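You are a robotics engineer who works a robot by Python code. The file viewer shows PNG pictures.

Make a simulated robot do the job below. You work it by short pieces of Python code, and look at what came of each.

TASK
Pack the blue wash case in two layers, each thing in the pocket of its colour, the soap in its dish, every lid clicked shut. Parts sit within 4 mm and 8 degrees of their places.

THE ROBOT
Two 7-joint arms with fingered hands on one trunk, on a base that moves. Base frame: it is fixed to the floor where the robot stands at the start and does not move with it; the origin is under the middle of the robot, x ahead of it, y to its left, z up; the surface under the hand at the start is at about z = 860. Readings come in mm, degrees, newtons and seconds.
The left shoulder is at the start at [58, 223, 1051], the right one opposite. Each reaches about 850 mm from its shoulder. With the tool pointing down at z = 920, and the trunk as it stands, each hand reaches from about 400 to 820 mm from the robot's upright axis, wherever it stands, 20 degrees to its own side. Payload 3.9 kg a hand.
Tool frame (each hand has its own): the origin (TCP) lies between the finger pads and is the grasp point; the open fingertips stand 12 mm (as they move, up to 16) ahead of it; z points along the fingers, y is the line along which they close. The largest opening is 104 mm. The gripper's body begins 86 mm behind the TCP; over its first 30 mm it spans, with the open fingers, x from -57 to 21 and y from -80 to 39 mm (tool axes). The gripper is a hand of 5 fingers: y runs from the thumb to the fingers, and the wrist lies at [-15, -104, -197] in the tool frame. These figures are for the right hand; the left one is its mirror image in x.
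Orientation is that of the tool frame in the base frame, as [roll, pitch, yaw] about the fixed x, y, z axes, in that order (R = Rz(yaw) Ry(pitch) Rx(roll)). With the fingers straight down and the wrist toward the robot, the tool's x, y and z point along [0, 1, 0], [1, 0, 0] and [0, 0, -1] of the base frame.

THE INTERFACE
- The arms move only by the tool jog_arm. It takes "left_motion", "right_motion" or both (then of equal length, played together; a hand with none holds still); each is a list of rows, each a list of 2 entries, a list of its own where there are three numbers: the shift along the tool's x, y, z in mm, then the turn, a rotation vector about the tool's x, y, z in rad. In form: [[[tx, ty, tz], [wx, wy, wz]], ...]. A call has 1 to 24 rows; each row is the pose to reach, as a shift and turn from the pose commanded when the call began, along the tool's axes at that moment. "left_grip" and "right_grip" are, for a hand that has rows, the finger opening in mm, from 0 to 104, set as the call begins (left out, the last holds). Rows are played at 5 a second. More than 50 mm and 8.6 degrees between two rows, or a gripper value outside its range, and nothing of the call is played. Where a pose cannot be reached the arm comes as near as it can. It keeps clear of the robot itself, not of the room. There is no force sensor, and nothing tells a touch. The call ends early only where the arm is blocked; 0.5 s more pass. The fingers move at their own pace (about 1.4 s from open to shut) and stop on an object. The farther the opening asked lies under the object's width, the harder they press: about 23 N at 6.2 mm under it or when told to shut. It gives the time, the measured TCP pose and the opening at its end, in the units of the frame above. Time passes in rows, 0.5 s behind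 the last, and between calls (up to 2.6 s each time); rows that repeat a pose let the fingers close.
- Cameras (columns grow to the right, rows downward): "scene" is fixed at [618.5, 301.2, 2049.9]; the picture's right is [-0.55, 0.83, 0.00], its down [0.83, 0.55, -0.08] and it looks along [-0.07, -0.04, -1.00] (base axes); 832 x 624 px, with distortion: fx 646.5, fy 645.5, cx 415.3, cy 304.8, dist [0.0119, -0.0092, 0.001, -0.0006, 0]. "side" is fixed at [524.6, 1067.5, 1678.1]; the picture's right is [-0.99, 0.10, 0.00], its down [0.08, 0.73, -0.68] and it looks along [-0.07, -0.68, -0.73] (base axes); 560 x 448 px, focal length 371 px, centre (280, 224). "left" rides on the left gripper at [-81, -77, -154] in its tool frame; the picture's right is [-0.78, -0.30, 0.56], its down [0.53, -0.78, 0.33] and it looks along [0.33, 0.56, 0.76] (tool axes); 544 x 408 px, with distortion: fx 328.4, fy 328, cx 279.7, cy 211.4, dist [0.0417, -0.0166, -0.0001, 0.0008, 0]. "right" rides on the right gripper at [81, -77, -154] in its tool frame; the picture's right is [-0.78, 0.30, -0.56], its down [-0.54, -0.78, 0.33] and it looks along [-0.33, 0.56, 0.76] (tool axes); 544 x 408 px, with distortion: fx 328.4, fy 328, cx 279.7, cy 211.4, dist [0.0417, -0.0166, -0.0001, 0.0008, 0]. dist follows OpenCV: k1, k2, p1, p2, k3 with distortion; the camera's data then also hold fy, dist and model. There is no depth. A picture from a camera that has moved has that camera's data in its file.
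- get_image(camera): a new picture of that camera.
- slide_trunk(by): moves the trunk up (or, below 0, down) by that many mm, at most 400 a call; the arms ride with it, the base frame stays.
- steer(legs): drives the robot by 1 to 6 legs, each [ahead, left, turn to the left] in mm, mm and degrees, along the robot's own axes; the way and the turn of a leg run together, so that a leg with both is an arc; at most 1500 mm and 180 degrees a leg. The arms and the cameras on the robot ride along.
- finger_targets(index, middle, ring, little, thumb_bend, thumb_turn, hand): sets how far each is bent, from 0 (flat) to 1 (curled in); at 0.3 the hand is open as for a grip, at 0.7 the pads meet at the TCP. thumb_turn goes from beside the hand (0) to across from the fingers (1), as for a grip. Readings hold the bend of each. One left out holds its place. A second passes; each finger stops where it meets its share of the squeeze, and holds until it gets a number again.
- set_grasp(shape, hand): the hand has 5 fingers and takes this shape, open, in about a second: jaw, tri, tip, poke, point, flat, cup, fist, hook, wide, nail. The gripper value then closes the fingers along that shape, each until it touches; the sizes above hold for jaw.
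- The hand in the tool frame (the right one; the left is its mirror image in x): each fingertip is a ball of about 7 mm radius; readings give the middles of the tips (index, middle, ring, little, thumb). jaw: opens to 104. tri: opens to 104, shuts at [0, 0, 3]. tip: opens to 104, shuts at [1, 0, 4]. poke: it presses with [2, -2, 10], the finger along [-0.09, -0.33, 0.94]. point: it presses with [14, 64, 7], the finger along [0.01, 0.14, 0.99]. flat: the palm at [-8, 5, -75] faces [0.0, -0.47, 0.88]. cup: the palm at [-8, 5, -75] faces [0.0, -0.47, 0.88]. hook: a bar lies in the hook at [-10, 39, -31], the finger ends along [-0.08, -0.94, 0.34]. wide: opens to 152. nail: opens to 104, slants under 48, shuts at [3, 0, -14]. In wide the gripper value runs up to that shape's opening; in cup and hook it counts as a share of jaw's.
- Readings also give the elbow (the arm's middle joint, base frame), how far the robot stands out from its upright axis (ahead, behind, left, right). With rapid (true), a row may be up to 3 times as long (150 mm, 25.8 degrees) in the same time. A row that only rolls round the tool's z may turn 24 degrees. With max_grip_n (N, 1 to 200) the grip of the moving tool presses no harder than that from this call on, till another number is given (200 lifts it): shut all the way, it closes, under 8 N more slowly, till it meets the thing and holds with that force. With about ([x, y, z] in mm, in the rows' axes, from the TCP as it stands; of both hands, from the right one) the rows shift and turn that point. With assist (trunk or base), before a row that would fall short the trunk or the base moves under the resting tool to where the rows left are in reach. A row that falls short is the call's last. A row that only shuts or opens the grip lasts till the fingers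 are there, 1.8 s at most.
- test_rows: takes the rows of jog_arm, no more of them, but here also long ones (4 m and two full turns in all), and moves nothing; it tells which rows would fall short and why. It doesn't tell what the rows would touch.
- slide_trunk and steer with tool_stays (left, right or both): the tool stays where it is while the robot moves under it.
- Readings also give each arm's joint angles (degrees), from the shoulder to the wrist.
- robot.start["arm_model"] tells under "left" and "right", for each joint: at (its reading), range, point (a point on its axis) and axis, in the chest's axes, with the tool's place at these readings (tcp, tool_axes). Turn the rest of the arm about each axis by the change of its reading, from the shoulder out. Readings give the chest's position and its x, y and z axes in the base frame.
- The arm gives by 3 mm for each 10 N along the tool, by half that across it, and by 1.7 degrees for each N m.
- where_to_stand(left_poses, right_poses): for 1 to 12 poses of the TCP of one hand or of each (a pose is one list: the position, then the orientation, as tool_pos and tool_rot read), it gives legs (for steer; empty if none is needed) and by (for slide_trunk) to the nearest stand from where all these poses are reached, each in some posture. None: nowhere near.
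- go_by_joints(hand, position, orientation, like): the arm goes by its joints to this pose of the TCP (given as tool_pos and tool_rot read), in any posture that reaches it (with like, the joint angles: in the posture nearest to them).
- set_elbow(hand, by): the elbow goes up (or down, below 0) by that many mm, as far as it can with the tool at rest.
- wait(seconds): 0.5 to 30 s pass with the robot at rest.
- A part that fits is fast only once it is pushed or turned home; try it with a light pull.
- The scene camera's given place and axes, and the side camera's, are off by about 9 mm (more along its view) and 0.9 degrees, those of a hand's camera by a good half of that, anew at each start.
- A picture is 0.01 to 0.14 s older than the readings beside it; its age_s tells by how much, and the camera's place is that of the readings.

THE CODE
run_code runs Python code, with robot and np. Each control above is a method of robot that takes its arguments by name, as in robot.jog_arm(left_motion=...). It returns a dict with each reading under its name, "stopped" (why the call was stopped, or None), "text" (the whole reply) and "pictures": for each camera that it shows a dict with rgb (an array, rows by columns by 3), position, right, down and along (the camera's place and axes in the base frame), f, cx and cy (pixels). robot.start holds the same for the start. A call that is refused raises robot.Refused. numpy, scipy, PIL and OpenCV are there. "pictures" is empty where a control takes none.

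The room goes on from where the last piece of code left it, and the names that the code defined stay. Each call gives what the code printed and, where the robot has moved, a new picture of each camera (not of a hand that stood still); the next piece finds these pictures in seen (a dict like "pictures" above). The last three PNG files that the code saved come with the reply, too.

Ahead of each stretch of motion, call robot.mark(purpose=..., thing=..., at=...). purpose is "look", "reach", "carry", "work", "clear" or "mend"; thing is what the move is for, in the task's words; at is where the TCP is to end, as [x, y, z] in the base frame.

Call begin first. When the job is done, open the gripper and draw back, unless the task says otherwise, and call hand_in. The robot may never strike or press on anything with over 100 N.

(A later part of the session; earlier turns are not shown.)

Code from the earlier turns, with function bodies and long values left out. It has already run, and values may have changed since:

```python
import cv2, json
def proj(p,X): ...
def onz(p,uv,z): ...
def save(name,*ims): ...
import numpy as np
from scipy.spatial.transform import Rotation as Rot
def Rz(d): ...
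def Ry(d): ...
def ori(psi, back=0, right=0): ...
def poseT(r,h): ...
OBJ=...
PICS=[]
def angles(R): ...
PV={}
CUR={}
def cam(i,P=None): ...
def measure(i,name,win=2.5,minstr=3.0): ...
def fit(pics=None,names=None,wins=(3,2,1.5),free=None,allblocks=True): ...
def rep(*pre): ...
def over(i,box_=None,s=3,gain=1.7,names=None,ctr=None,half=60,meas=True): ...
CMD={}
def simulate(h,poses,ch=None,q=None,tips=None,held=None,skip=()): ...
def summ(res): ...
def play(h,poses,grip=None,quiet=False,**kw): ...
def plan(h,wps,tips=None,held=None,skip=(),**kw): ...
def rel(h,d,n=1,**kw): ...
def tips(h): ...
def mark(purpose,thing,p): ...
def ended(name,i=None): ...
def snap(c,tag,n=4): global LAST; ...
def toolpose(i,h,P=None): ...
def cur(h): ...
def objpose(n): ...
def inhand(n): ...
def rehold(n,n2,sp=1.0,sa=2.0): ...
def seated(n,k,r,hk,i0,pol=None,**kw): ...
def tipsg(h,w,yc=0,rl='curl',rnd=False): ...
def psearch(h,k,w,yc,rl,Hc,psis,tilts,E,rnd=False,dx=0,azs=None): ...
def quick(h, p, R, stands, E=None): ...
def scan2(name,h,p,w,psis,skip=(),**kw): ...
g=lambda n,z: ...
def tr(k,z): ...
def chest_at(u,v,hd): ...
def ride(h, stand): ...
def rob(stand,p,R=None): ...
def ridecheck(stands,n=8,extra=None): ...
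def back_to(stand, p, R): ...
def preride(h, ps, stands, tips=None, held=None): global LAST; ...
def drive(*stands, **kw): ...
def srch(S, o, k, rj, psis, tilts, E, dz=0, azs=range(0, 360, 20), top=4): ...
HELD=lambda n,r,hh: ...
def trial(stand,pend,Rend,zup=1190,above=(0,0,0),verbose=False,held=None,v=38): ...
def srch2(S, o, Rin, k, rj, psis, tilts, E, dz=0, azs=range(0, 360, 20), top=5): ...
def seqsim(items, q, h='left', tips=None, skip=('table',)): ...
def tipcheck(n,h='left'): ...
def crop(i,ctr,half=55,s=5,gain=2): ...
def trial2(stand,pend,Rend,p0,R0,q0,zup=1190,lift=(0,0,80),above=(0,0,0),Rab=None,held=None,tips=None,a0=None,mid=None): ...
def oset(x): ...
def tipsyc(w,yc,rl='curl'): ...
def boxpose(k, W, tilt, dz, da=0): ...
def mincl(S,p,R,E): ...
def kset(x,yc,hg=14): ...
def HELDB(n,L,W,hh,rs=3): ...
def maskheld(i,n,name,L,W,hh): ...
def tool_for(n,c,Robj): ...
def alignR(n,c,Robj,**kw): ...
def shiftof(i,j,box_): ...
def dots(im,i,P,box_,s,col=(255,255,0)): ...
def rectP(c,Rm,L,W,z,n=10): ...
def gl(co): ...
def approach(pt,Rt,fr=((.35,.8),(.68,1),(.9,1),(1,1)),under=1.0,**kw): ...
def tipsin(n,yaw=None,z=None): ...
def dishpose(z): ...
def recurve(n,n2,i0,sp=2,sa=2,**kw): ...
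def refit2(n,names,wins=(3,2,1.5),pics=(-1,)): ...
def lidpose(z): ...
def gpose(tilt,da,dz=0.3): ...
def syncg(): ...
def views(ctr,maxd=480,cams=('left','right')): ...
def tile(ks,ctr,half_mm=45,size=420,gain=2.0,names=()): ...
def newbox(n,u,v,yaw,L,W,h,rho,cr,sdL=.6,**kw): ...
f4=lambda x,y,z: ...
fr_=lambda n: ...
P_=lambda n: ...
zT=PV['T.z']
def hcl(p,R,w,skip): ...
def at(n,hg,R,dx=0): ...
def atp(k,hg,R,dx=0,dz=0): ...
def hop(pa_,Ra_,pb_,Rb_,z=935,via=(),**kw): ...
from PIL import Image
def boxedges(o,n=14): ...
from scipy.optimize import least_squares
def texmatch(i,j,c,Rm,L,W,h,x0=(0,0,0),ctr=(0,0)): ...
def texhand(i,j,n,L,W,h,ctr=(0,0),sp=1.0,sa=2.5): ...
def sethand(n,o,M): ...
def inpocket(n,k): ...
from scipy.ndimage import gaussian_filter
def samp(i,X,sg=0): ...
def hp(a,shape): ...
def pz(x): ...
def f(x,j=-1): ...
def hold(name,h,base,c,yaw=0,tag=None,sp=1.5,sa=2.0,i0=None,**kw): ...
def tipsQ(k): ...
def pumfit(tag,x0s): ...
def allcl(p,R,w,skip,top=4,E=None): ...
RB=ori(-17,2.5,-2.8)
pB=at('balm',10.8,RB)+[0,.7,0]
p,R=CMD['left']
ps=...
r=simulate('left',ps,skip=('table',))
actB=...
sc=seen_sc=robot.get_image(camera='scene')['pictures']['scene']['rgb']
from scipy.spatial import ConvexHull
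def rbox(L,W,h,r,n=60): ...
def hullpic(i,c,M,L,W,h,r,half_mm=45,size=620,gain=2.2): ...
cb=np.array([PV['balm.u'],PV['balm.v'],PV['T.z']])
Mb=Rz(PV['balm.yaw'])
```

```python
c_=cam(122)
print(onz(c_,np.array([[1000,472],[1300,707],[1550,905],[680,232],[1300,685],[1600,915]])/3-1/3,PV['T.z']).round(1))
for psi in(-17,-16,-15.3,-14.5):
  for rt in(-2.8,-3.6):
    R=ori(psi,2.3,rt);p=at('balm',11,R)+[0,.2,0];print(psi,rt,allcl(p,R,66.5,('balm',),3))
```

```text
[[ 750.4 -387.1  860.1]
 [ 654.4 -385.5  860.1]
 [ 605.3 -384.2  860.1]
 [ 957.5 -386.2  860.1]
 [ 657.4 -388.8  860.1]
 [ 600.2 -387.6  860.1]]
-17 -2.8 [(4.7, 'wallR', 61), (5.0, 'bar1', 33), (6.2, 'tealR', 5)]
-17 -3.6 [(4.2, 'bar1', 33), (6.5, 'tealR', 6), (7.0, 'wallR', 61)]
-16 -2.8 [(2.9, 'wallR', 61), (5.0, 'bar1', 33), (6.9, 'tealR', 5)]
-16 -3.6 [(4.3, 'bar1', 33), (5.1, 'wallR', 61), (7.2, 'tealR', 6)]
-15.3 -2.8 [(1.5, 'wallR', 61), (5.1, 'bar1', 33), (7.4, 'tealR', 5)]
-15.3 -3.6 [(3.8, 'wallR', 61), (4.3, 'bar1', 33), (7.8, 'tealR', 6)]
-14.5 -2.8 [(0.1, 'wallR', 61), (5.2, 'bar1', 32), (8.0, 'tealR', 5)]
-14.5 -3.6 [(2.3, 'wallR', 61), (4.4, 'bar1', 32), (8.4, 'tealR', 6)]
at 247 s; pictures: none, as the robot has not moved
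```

```python
RB=ori(-16.4,2.2,-3.2);pB=at('balm',10.9,RB)+[0.3,0.3,0]
approach(pB,RB,fr=((.33,.6),(.66,.95),(.9,1),(1,1)),under=0.9)
snap('left','balm_at');fit(pics=[-1],names=actB,wins=(3,2,1.5));rep('balm','tealR','bar1');tipsin('balm')
save('s1.png',over(-1,(170,120,460,410),4,gain=2.2))
```

```text
d [  0.82  -4.01 -32.7 ] [-0.79  0.61  0.47]
left p [ 687.8 -312.6  873.9] ang [-16.4   2.4  -3.6] w 66.5 q [  80   39 -111   80   45  -72  119] elb [ 689.   -9. 1210.] clr (53.0, 'board', 3)
   lag [0.91 1.25 1.89] [ 0.05 -0.29  0.13]
balm.u=685.56(0.33) v=-313.38(0.14) yaw=-13.54(0.14) L=58.99(0.60) W=15.26(0.14) h=15.70(0.09)
tealR.u=693.70(0.12) v=-353.80(0.11) yaw=-0.43(0.03) L=132.27(0.11) W=11.53(0.05) h=44.82(0.05)
bar1.u=710.77(0.09) v=-150.38(0.09) yaw=-0.18(0.02) L=26.40(0.05) W=236.00(0.05) h=44.94(0.06)
tips [[42.4, -10.3, 11.8], [42.8, 7.4, 11.7], [-38.7, 3.6, 9.0]] [-16.51   2.27  -3.63]
at 249 s; pictures: scene, left, side, s1.png
```

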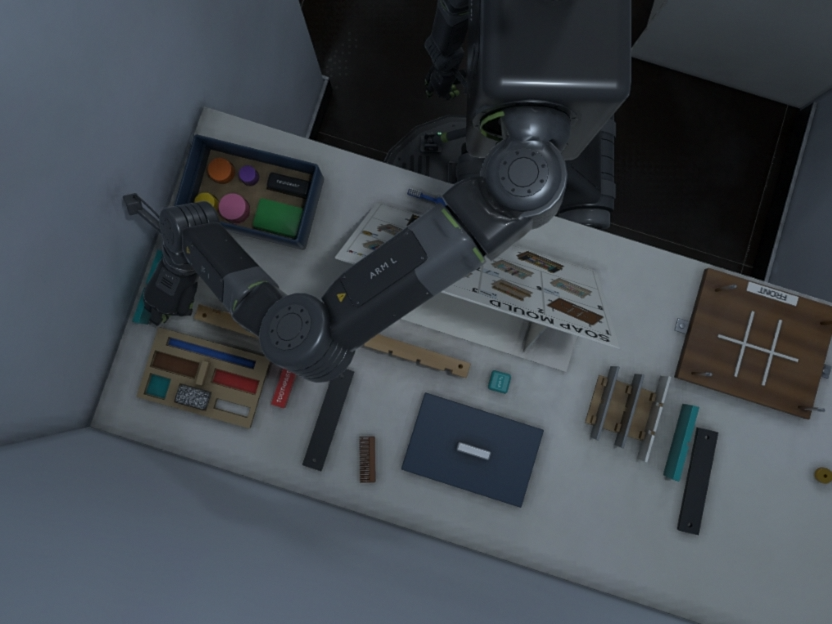

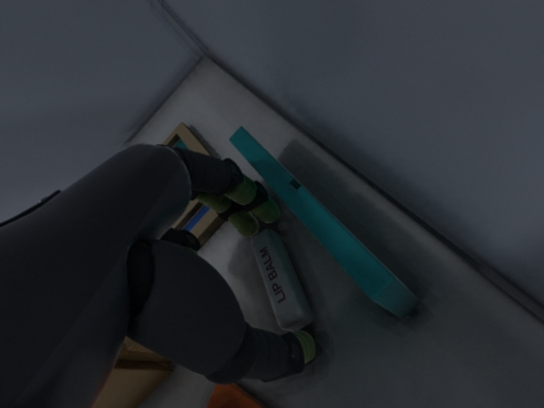

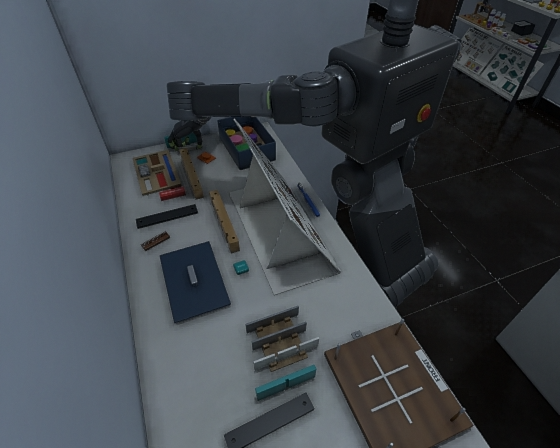

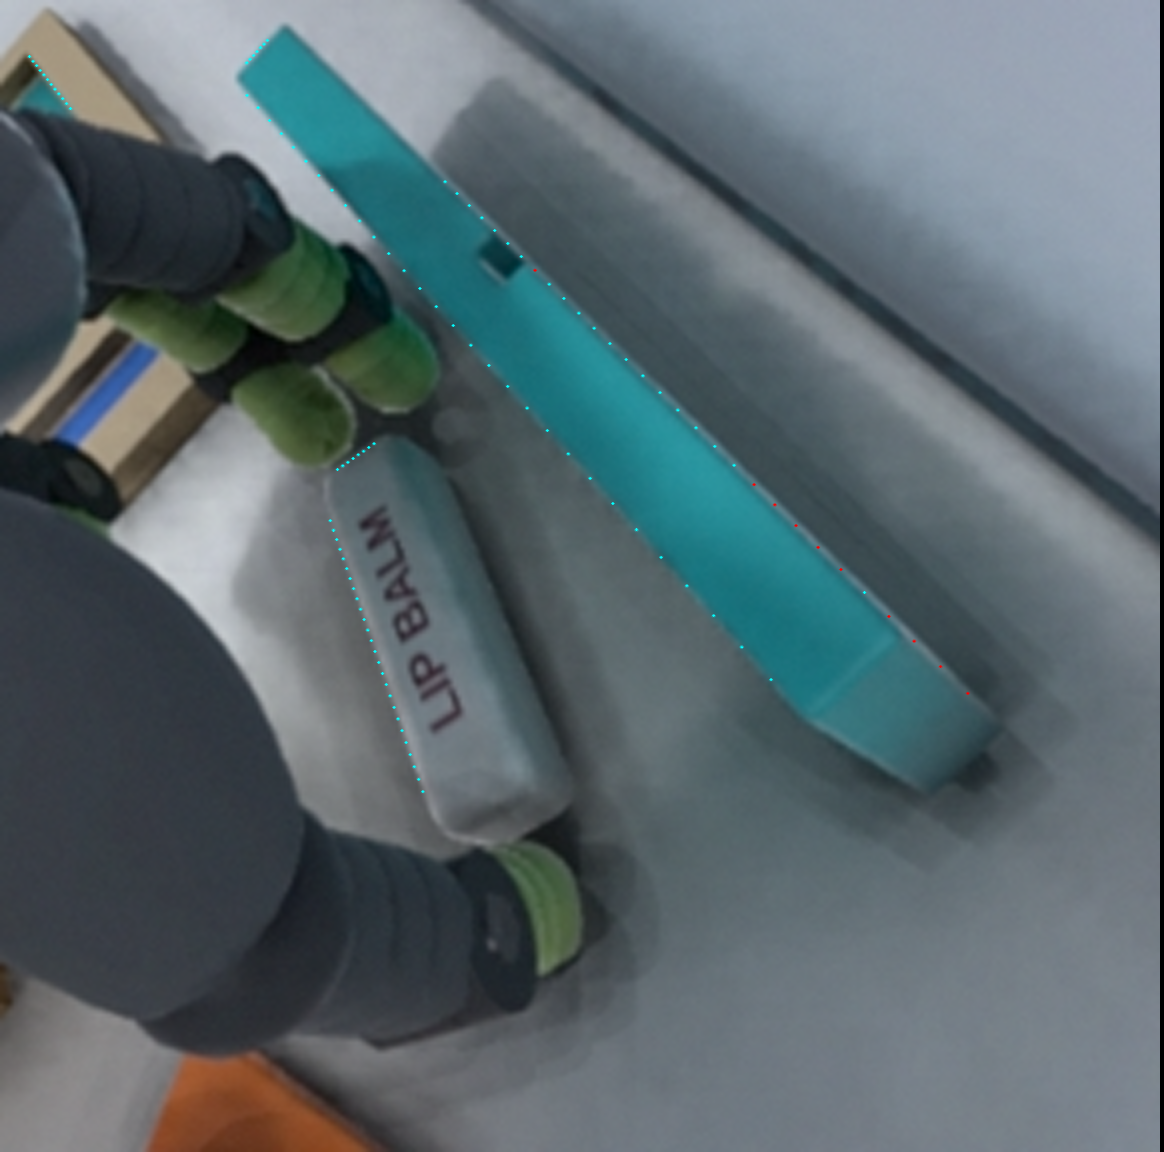

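```python
p,R=CMD['left']
play('left',[(p+Rz(PV['balm.yaw'])@[-1.0,0.6,0.5],R)],grip=0,max_grip_n=9,quiet=True);tips('left')
iA=len(PICS)-1;ended('balm')
snap('left','balm_grip');fit(pics=[-1],names=[n for n in actB if n!='balm'],wins=(3,2,1.5));tipsin('balm')
cb=np.array([PV['balm.u'],PV['balm.v'],PV['T.z']]);Mb=Rz(PV['balm.yaw'])
def texfit(i,ci,Mi,j,G,shape,pz,x0s,prior=None,sgm=5):
    def hp(a):
        a=a.reshape(shape);a=a-gaussian_filter(a,sgm);return (a/a.std()).ravel()
    A=hp(samp(i,G@Mi.T+ci))
    def f(x):
        c,M=pz(x);r=(hp(samp(j,G@M.T+c))-A)/1.2
        return r if prior is None else np.r_[r,prior(x)]
    r=min((least_squares(f,np.array(x0,float),jac='3-point') for x0 in x0s),key=lambda r:r.cost);print('tex',r.x.round(2),'res',(1.2*np.std(r.fun[:len(G)])).round(2));return r.x
GB=np.array([[x,y,15.7] for x in np.linspace(-21,21,70) for y in np.linspace(-4.5,4.5,16)])
x=texfit(iA,cb,Mb,-1,GB,(70,16),lambda x:(cb+Mb@[x[0],x[1],0],Mb@Rz(x[2])),[[a,b,0] for a in(0,1,2) for b in(-1,0,1)])
cb2,Mb2=cb+Mb@[x[0],x[1],0],Mb@Rz(x[2])
save('s1.png',hullpic(iA,cb,Mb,59.1,15.2,15.7,3,50,800),hullpic(-1,cb2,Mb2,59.1,15.2,15.7,3,50,800))
```

```text
left bend [0.5, 0.49, 0.95, 0.96, 0.47, 1.0] tips [[-9.4, 32.5, 4.4], [9.1, 35.0, 3.7], [25.2, -7.1, -55.0], [35.9, -8.5, -61.9], [-0.3, -36.4, 2.9]] w 55.7
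tips [[33.1, -9.9, 11.1], [36.5, 8.5, 10.7], [-35.2, 2.6, 9.3]] [-16.49   2.3   -3.68]
tex [-0.14  0.18  0.41] res 0.19
at 249 s; pictures: scene, left, side, s1.png
```

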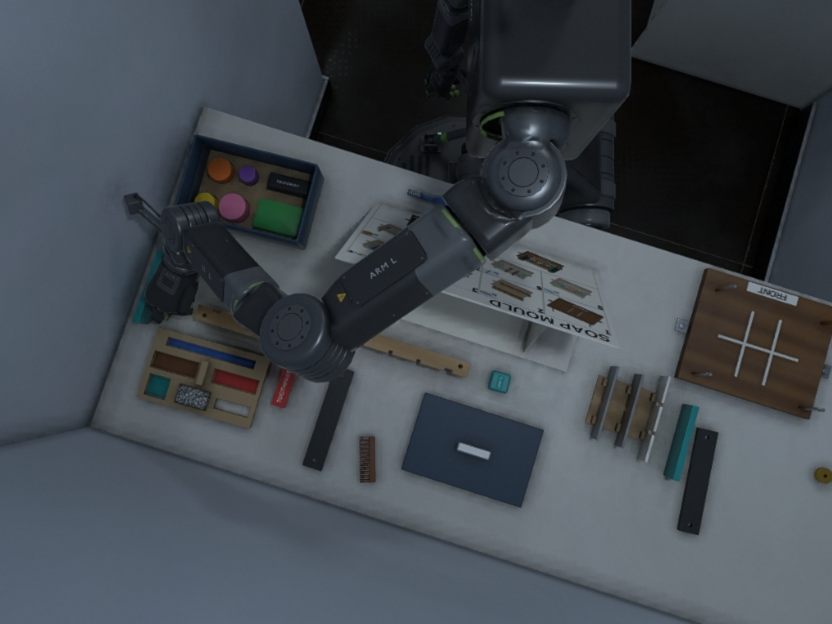

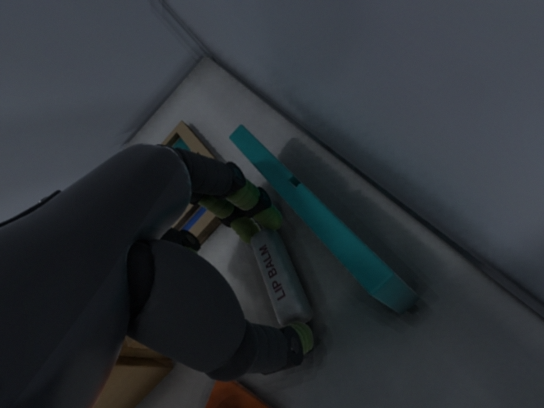

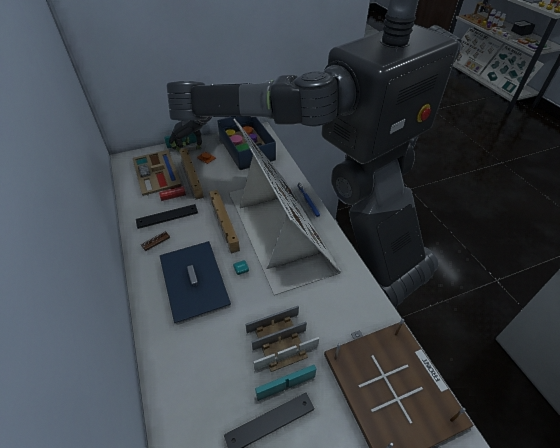

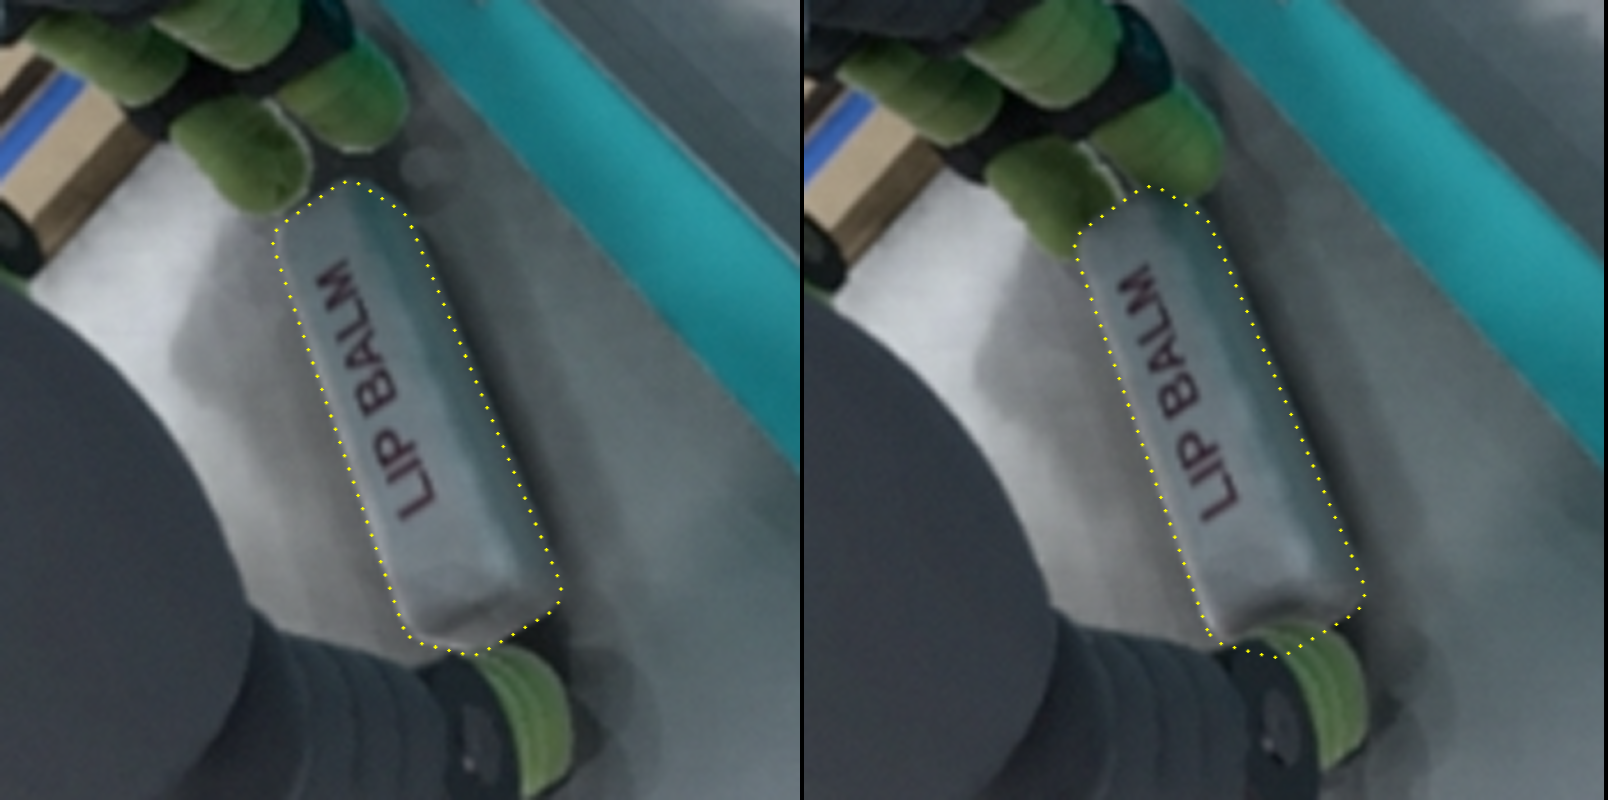

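```python
hold('balm','left',CUR['balm'],cb2,yaw=PV['balm.yaw']+x[2]);OBJ.pop('balm',None);iG=len(PICS)-1;tipcheck('balmH')
HB=HELDB('balmH',59,15.2,15.7);RoB=Rz(PV['tr.yaw']-90)
pt,Rt=tool_for('balmH',tr('balm',zT+8.5),RoB);print(pt,angles(Rt))
p,R=CMD['left']
ps=plan('left',[(p+[0,0.5,30],R),(p+[3,8,72],R),(np.r_[pt[:2]+[-20,-10],942],Rt),(pt+[0,0,32],Rt),(pt+[0,0,13],Rt)],held=HB,skip=('table',),blend=30,v0=9)
r=simulate('left',ps,held=HB,skip=('table',))
for (p_,R_),x_ in zip(ps,r): print(p_.round(),angles(R_).round(),x_['arm'][:2],x_['hand'],x_['held'],round(x_['m']))
```

```text
[(np.float64(34.76), [33.2, -10.3, 11.1]), (np.float64(37.61), [36.7, 8.0, 10.7]), (np.float64(35.17), [-35.1, 2.7, 9.3])]
[ 857.34 -157.87  882.3 ] [-91.84   2.3   -3.68]
rows 18 ikerr 0.0 margin 23 arm (22.4, 'wallB', 16) hand (6.4, 'wallR', 0) held (11.9, 'tray', 17) other 336 qend [  80   76 -113   69  141  -30  -56]
[ 686. -313.  881.] [-17.   2.  -4.] (54.4, 'board') (6.4, 'wallR', 61) (20.8, 'tealR', 24) 36
[ 686. -312.  902.] [-17.   2.  -4.] (60.4, 'board') (7.4, 'wallR', 61) (21.8, 'tealR', 24) 37
[ 689. -306.  934.] [-17.   2.  -4.] (69.6, 'board') (13.9, 'wallR', 61) (32.8, 'tealR', 24) 37
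[ 699. -296.  944.] [-22.   2.  -4.] (74.2, 'board') (33.1, 'wallR', 61) (33.5, 'bar1', 10) 37
[ 712. -284.  944.] [-28.   2.  -4.] (76.7, 'board') (31.2, 'bar1', 45) (26.2, 'bar1', 10) 36
[ 725. -272.  944.] [-35.   2.  -4.] (78.9, 'board') (26.9, 'bar1', 45) (25.2, 'bar1', 10) 35
[ 738. -260.  944.] [-41.   2.  -4.] (80.7, 'board') (26.6, 'bar1', 45) (25.0, 'bar1', 6) 34
[ 751. -248.  943.] [-48.   2.  -4.] (81.0, 'board') (26.4, 'bar1', 45) (25.0, 'bar1', 0) 33
[ 763. -236.  943.] [-54.   2.  -4.] (81.3, 'board') (30.6, 'bar1', 45) (29.8, 'bar1', 0) 31
[ 776. -224.  943.] [-61.   2.  -4.] (81.8, 'board') (40.3, 'bar1', 45) (38.9, 'trayh', 22) 30
[ 789. -212.  943.] [-67.   2.  -4.] (82.3, 'board') (43.5, 'trayh', 17) (38.2, 'trayh', 22) 27
[ 802. -200.  943.] [-74.   2.  -4.] (82.7, 'board') (42.0, 'trayh', 17) (38.0, 'trayh', 28) 26
[ 815. -189.  942.] [-80.   2.  -4.] (82.3, 'board') (41.8, 'trayh', 17) (37.9, 'trayh', 24) 26
[ 828. -177.  942.] [-87.   2.  -4.] (61.3, 'wallB') (42.0, 'trayh', 17) (40.3, 'trayh', 24) 29
[ 843. -165.  934.] [-92.   2.  -4.] (36.5, 'wallB') (38.3, 'trayh', 8) (38.8, 'trayh', 24) 32
[ 855. -159.  915.] [-92.   2.  -4.] (24.0, 'wallB') (25.7, 'pumiceT', 17) (26.4, 'pumiceT', 24) 28
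[ 857. -158.  903.] [-92.   2.  -4.] (22.4, 'wallB') (13.8, 'pumiceT', 17) (18.2, 'pumiceT', 24) 25
[ 857. -158.  895.] [-92.   2.  -4.] (22.6, 'wallB') (7.2, 'pumiceT', 17) (11.9, 'tray', 0) 23
at 249 s; pictures: none, as the robot has not moved
```

```python
mark('carry','lip balm',pt)
play('left',ps)
snap('left','balm_over');tips('left')
measure(-1,'tray',3);maskheld(-1,'balmH','balmHeld',60,16,16)
actT=['tray','Qbalm','Qbalm_r','Qfloss','Qfloss_r','Qcomb','Qcomb_r','Qpaste','Qpaste_r','Qbrush','Qbrush_r','bar1','tealR','case']
fit(pics=[-1],names=actT,wins=(3,2,1.5));rep('tr','Qbalm',f'pic{len(PICS)-1}')
def handfit(n,i,ci,Mi,G,shape,hz,sp=(1.5,1.5,1.),sa=(6,3,4),x0s=None,j=-1):
    # texture fit of a held thing against picture i (where it lay at ci,Mi); hz: height of the grip
    c0,M0=objpose(n);cz=np.array([0,0,hz])
    def pz(x):
        M=M0@Rot.from_rotvec(x[3:],degrees=True).as_matrix();return c0+M0@(cz+x[:3])-M@cz,M
    x=texfit(i,ci,Mi,j,G,shape,pz,x0s or [[a,b,0,0,0,0] for a in(-1,0,1) for b in(-1,0,1)],prior=lambda x:x/np.r_[sp,sa]);c,M=pz(x);p,R=cur('left');sethand(n,R.T@(c-p),R.T@M);return x
handfit('balmH',iA,cb,Mb,GB,(70,16),10.4);tipcheck('balmH')
def inpocket(n,k,y0=0):
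    c,M=objpose(n);print('in tray frame',(Rz(-PV['tr.yaw'])@(c-tr(k,PV['T.z']))).round(2),Rot.from_matrix(Rz(-PV['tr.yaw'])@M@Rz(-y0)).as_rotvec(degrees=True).round(1));tipsQ(k)
inpocket('balmH','balm',-90)
save('s1.png',over(-1,(150,110,450,408),3,gain=2),hullpic(-1,*objpose('balmH'),59.1,15.2,15.7,3,45,894,gain=1.8))
```

```text
left p [ 859.2 -156.5  896.7] ang [-91.5   2.3  -3.7] w 49.5 q [  81   77 -113   71  138  -30  -53] elb [ 763.  187. 1239.] clr (23.7, 'wallB', 36)
   lag [1.91 1.37 1.4 ] [0.   0.02 0.34]
left bend [0.54, 0.48, 1.0, 1.0, 0.52, 1.0] tips [[-8.7, 28.1, 4.6], [9.1, 35.0, 3.7], [24.6, -5.0, -65.6], [36.9, -5.8, -70.9], [0.6, -32.7, 2.7]] w 49.5
tr.u=819.94(0.10) v=-221.73(0.11) yaw=1.53(0.02) h=9.63(0.04) L=128.54(0.06) W=208.59(0.11)
Qbalm.a=37.93(0.04) b=64.02(0.07) L=19.08(0.04) W=63.17(0.10)
pic125.0=0.05(0.20) 1=-0.37(0.18) 2=0.15(0.13) 3=0.04(0.04) 4=-0.07(0.04) 5=-0.10(0.03)
tex [ 2.16  0.58 -0.43 -4.11  0.35  2.98] res 0.48
[(np.float64(28.5), [26.1, -11.4, 10.5]), (np.float64(35.35), [34.9, 5.5, 11.9]), (np.float64(33.61), [-33.3, 4.6, 10.1])]
in tray frame [ 0.74 -1.57 24.9 ] [0.6 4.  3.2]
  tips [[-8.4, -28.4, 35.9], [9.0, -36.2, 35.9], [4.2, 31.8, 35.1]] [-91.58   2.01  -3.63]
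at 253 s; pictures: scene, left, side, s1.png
```

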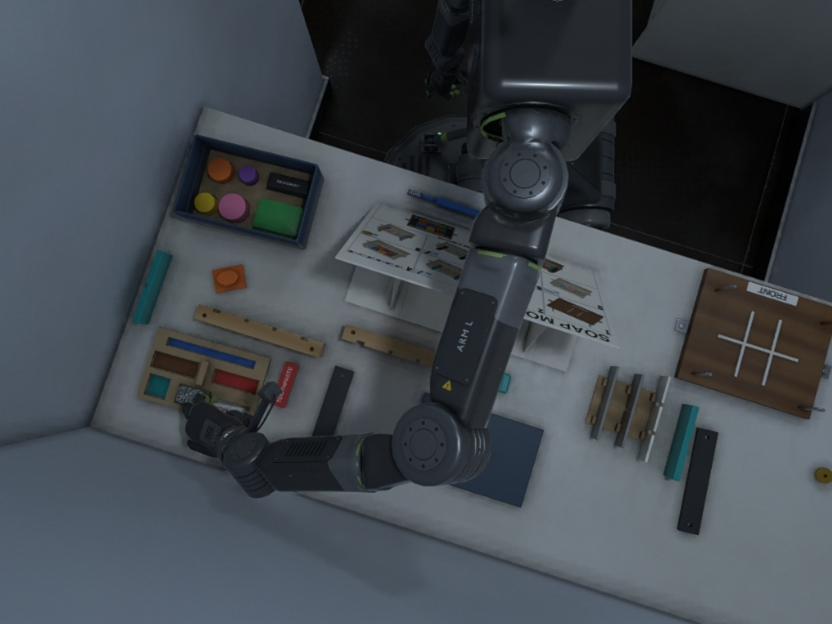

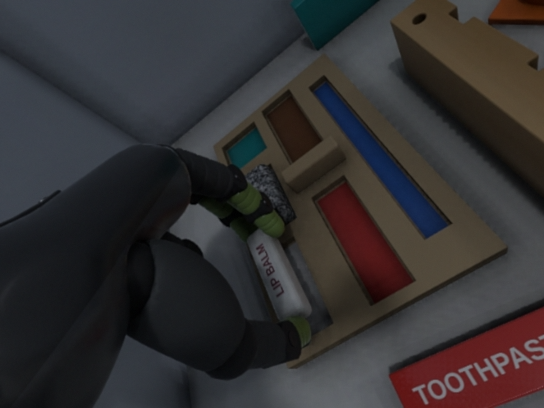

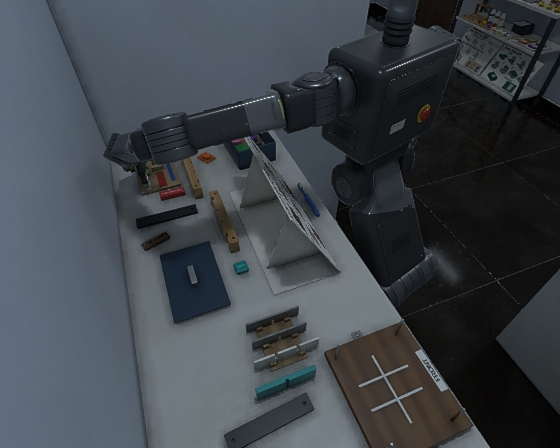

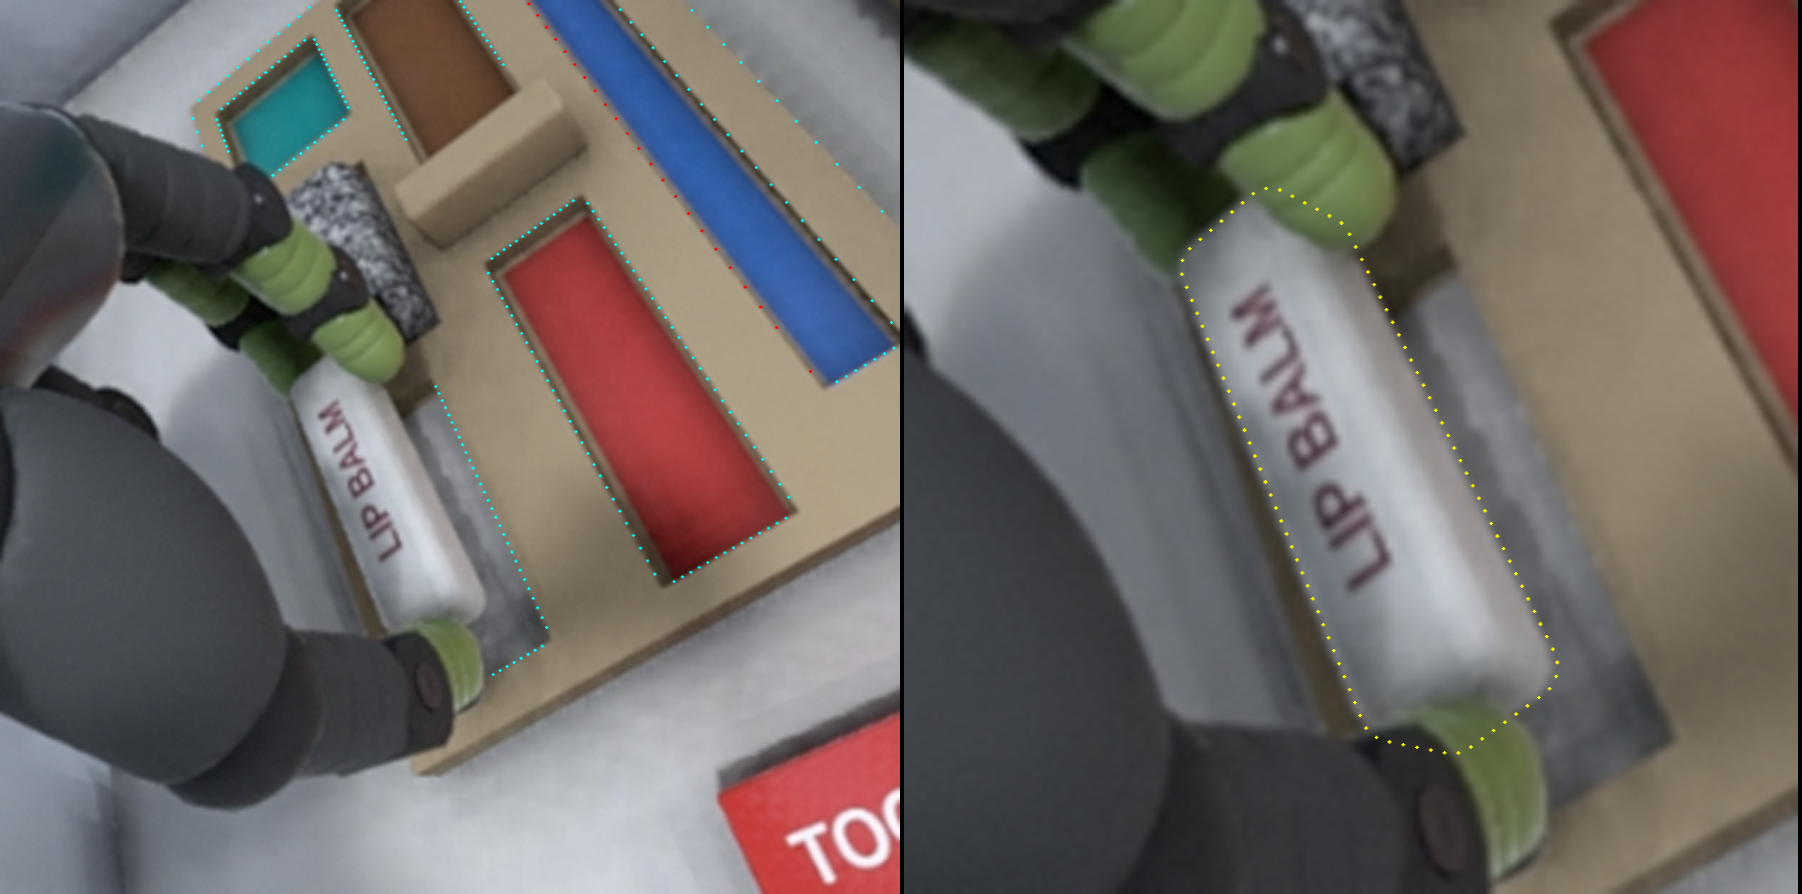

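```python
pt,Rt=tool_for('balmH',tr('balm',zT+8.3)+[0,.3,0],Ry(0.8)@RoB);print(angles(Rt),hcl(pt,Rt,52,('tray','pumiceT')))
approach(pt,Rt,fr=((.3,.6),(.6,1),(.86,1),(1,1)),under=0.6)
snap('left','balm_low');tips('left')
measure(-1,'tray',3);maskheld(-1,'balmH','balmHeld',60,16,16)
fit(pics=[-1],names=actT,wins=(3,2,1.5));print(shiftof(-2,-1,(254,240,286,300)))
inpocket('balmH','balm',-90)
save('s1.png',over(-1,(150,110,450,408),3,gain=2),hullpic(-1,*objpose('balmH'),59.1,15.2,15.7,3,45,894,gain=1.8))
```

```text
[-94.82   2.36  -0.35] (32.8, 'wallB', 64)
d [ -1.52   1.93 -17.04] [-0.54 -3.25 -3.23]
left p [ 856.1 -154.8  883.9] ang [-95.1   2.7   0. ] w 50.1 q [  78   76 -111   71  139  -27  -59] elb [ 768.  183. 1234.] clr (30.6, 'wallB', 36)
   lag [0.29 1.18 5.63] [-0.1  -0.4  -0.02]
left bend [0.54, 0.48, 1.0, 1.0, 0.5, 1.0] tips [[-7.8, 27.5, 3.7], [9.2, 36.5, 3.8], [24.6, -5.0, -65.6], [36.9, -5.8, -70.9], [0.6, -32.7, 2.7]] w 50.1
(array([-0.26, -0.36], dtype=float32), 0.93)
in tray frame [0.01 0.11 9.68] [-0.3  0.4 -0.3]
  tips [[-10.5, -25.4, 21.3], [5.4, -36.3, 21.7], [4.9, 33.4, 19.5]] [-95.14   2.66   0.11]
at 254 s; pictures: scene, left, side, s1.png
```

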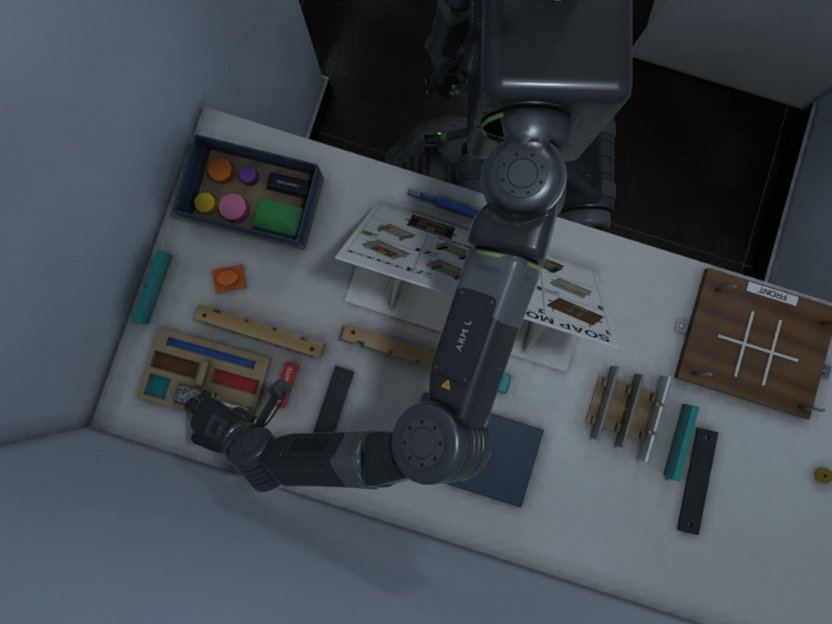

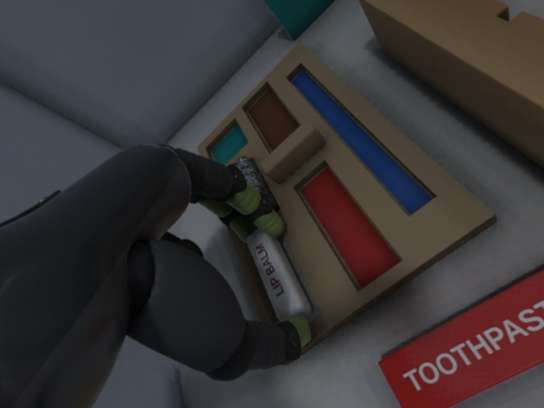

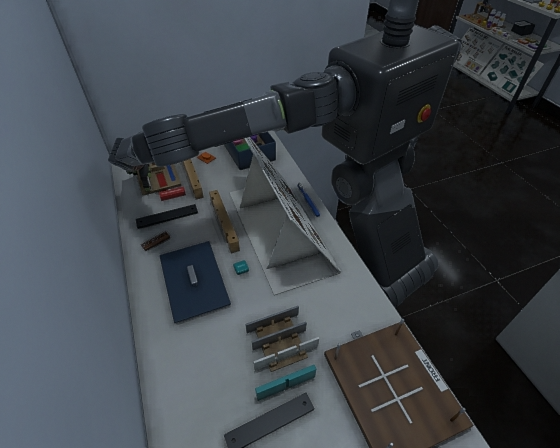

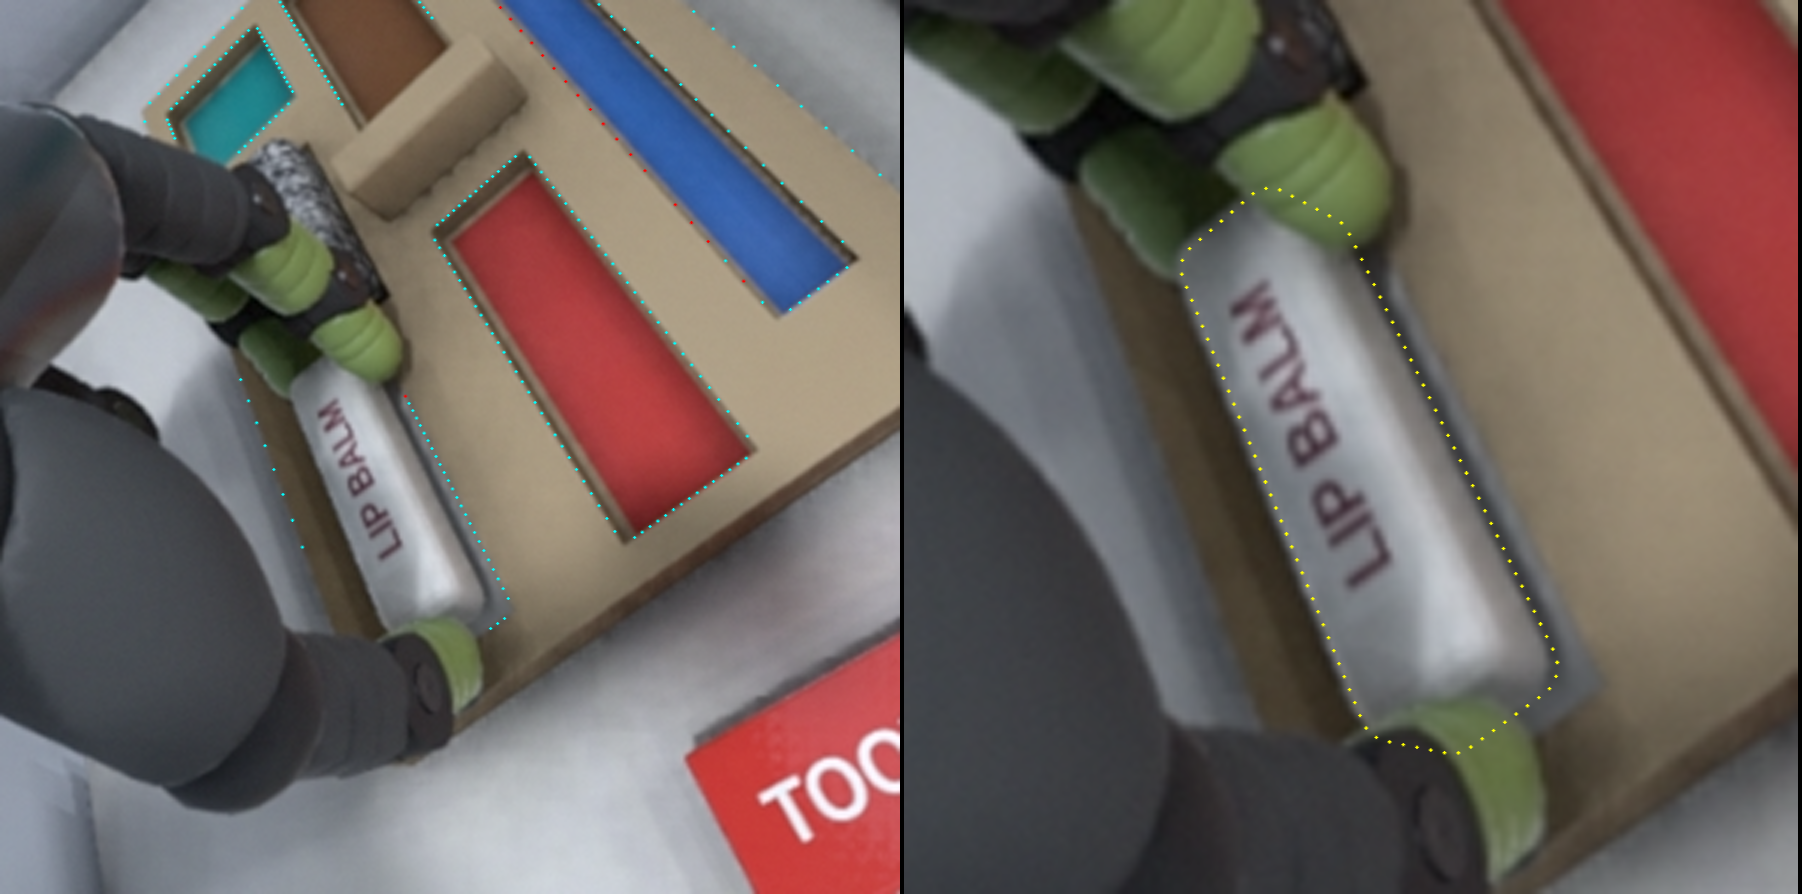

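```python
rep('pic125','pic126')
for i in(125,126): print(poseT(PICS[i]['read'],'left')[0].round(2),toolpose(i,'left')[0].round(2))
print(CMD['left'][0].round(2))
o_,M_=inhand('balmH')
def pzb(x):
    p,R=toolpose(126,'left');M0=R@M_;c0=p+R@o_;cz=np.array([0,0,10.4]);M=M0@Rot.from_rotvec(x[3:],degrees=True).as_matrix();return c0+M0@(cz+x[:3])-M@cz,M
p5,R5=toolpose(125,'left')
texfit(125,p5+R5@o_,R5@M_,126,GB,(70,16),pzb,[[0]*6],prior=lambda x:x/np.r_[1,1,1,3,3,3])
print('thumb',shiftof(125,126,(270,316,316,350)),'index',shiftof(125,126,(254,208,280,228)),'palm',shiftof(125,126,(120,230,170,280)))
a_=over(125,(225,195,335,360),6,gain=2,names=[]);b_=over(126,(225,195,335,360),6,gain=2,names=[])
c=tr('balm',PV['T.z']);b_=dots(b_,126,rectP(c,Rz(PV['tr.yaw']),19.08,63.17,9.63,14),(225,195,335,360),6,(0,255,0));cO,MO=objpose('balmH');b_=dots(b_,126,rectP(cO,MO,59.1,15.2,0,14),(225,195,335,360),6)
save('s1.png',a_,b_)
```

```text
pic125.0=0.06(0.20) 1=-0.35(0.18) 2=0.14(0.13) 3=0.04(0.04) 4=-0.08(0.04) 5=-0.10(0.03)
pic126.0=-0.57(0.19) 1=-0.51(0.17) 2=-0.09(0.17) 3=-0.04(0.04) 4=-0.02(0.05) 5=-0.12(0.03)
[ 858.49 -157.16  899.11] [ 858.21 -157.32  898.98]
[ 856.55 -154.93  883.18] [ 856.59 -155.53  883.79]
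[ 855.81 -155.95  878.27]
tex [ 0.27 -0.06  0.03  0.38 -0.4  -0.13] res 0.29
thumb (array([-0.47,  0.51], dtype=float32), 0.81) index (array([-0.37, -0.07], dtype=float32), 0.97) palm (array([-0.11,  0.27], dtype=float32), 0.98)
at 254 s; pictures: s1.png
```

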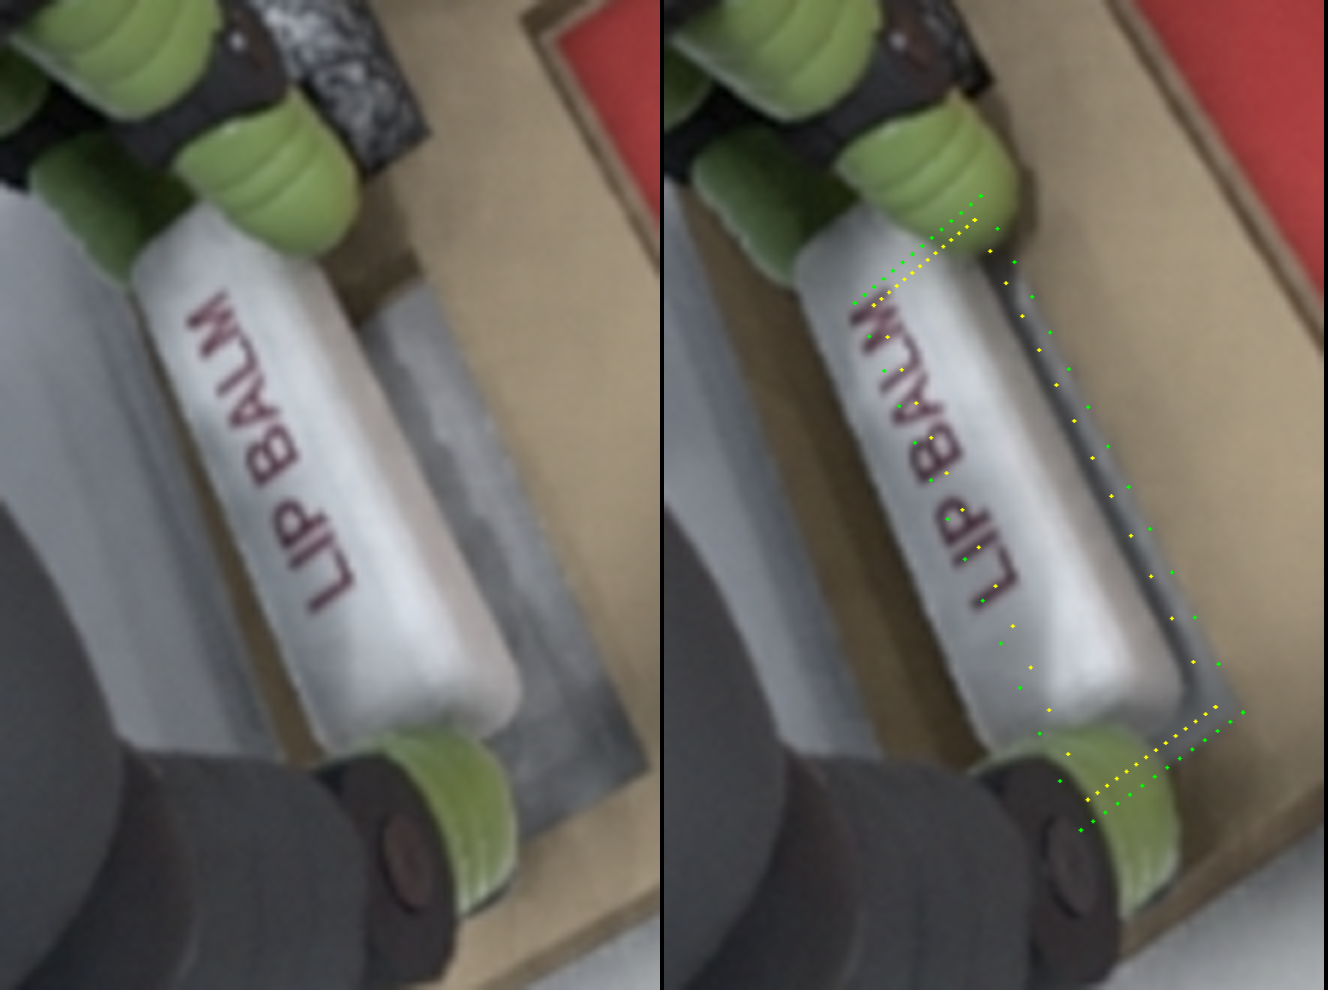

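```python
rel('left',[-0.3,0,-1.9],n=1)
snap('left','balm_low2');tips('left')
measure(-1,'tray',3);maskheld(-1,'balmH','balmHeld',60,16,16)
fit(pics=[-1],names=actT,wins=(3,2,1.5));print(shiftof(-2,-1,(254,240,286,300)))
inpocket('balmH','balm',-90)
save('s1.png',over(-2,(225,195,335,360),6,gain=2,names=[]),over(-1,(225,195,335,360),6,gain=2,names=[]))
```

```text
left p [ 856.2 -154.9  883.7] ang [-95.    2.7   0. ] w 49.8 q [  78   76 -111   71  139  -28  -59] elb [ 762.  182. 1234.] clr (32.1, 'wallB', 36)
   lag [0.66 1.05 7.33] [-0.1  -0.4   0.08]
left bend [0.54, 0.48, 1.0, 1.0, 0.5, 1.0] tips [[-7.8, 27.5, 3.7], [9.2, 36.5, 3.8], [24.6, -5.0, -65.6], [36.9, -5.8, -70.9], [0.6, -32.7, 2.7]] w 49.8
(array([-0.08, -0.06], dtype=float32), 1.0)
in tray frame [0.08 0.14 9.49] [-0.2  0.3 -0.2]
  tips [[-10.4, -25.4, 21.1], [5.5, -36.2, 21.4], [4.9, 33.5, 19.4]] [-95.06   2.58   0.13]
at 255 s; pictures: scene, side, s1.png
```

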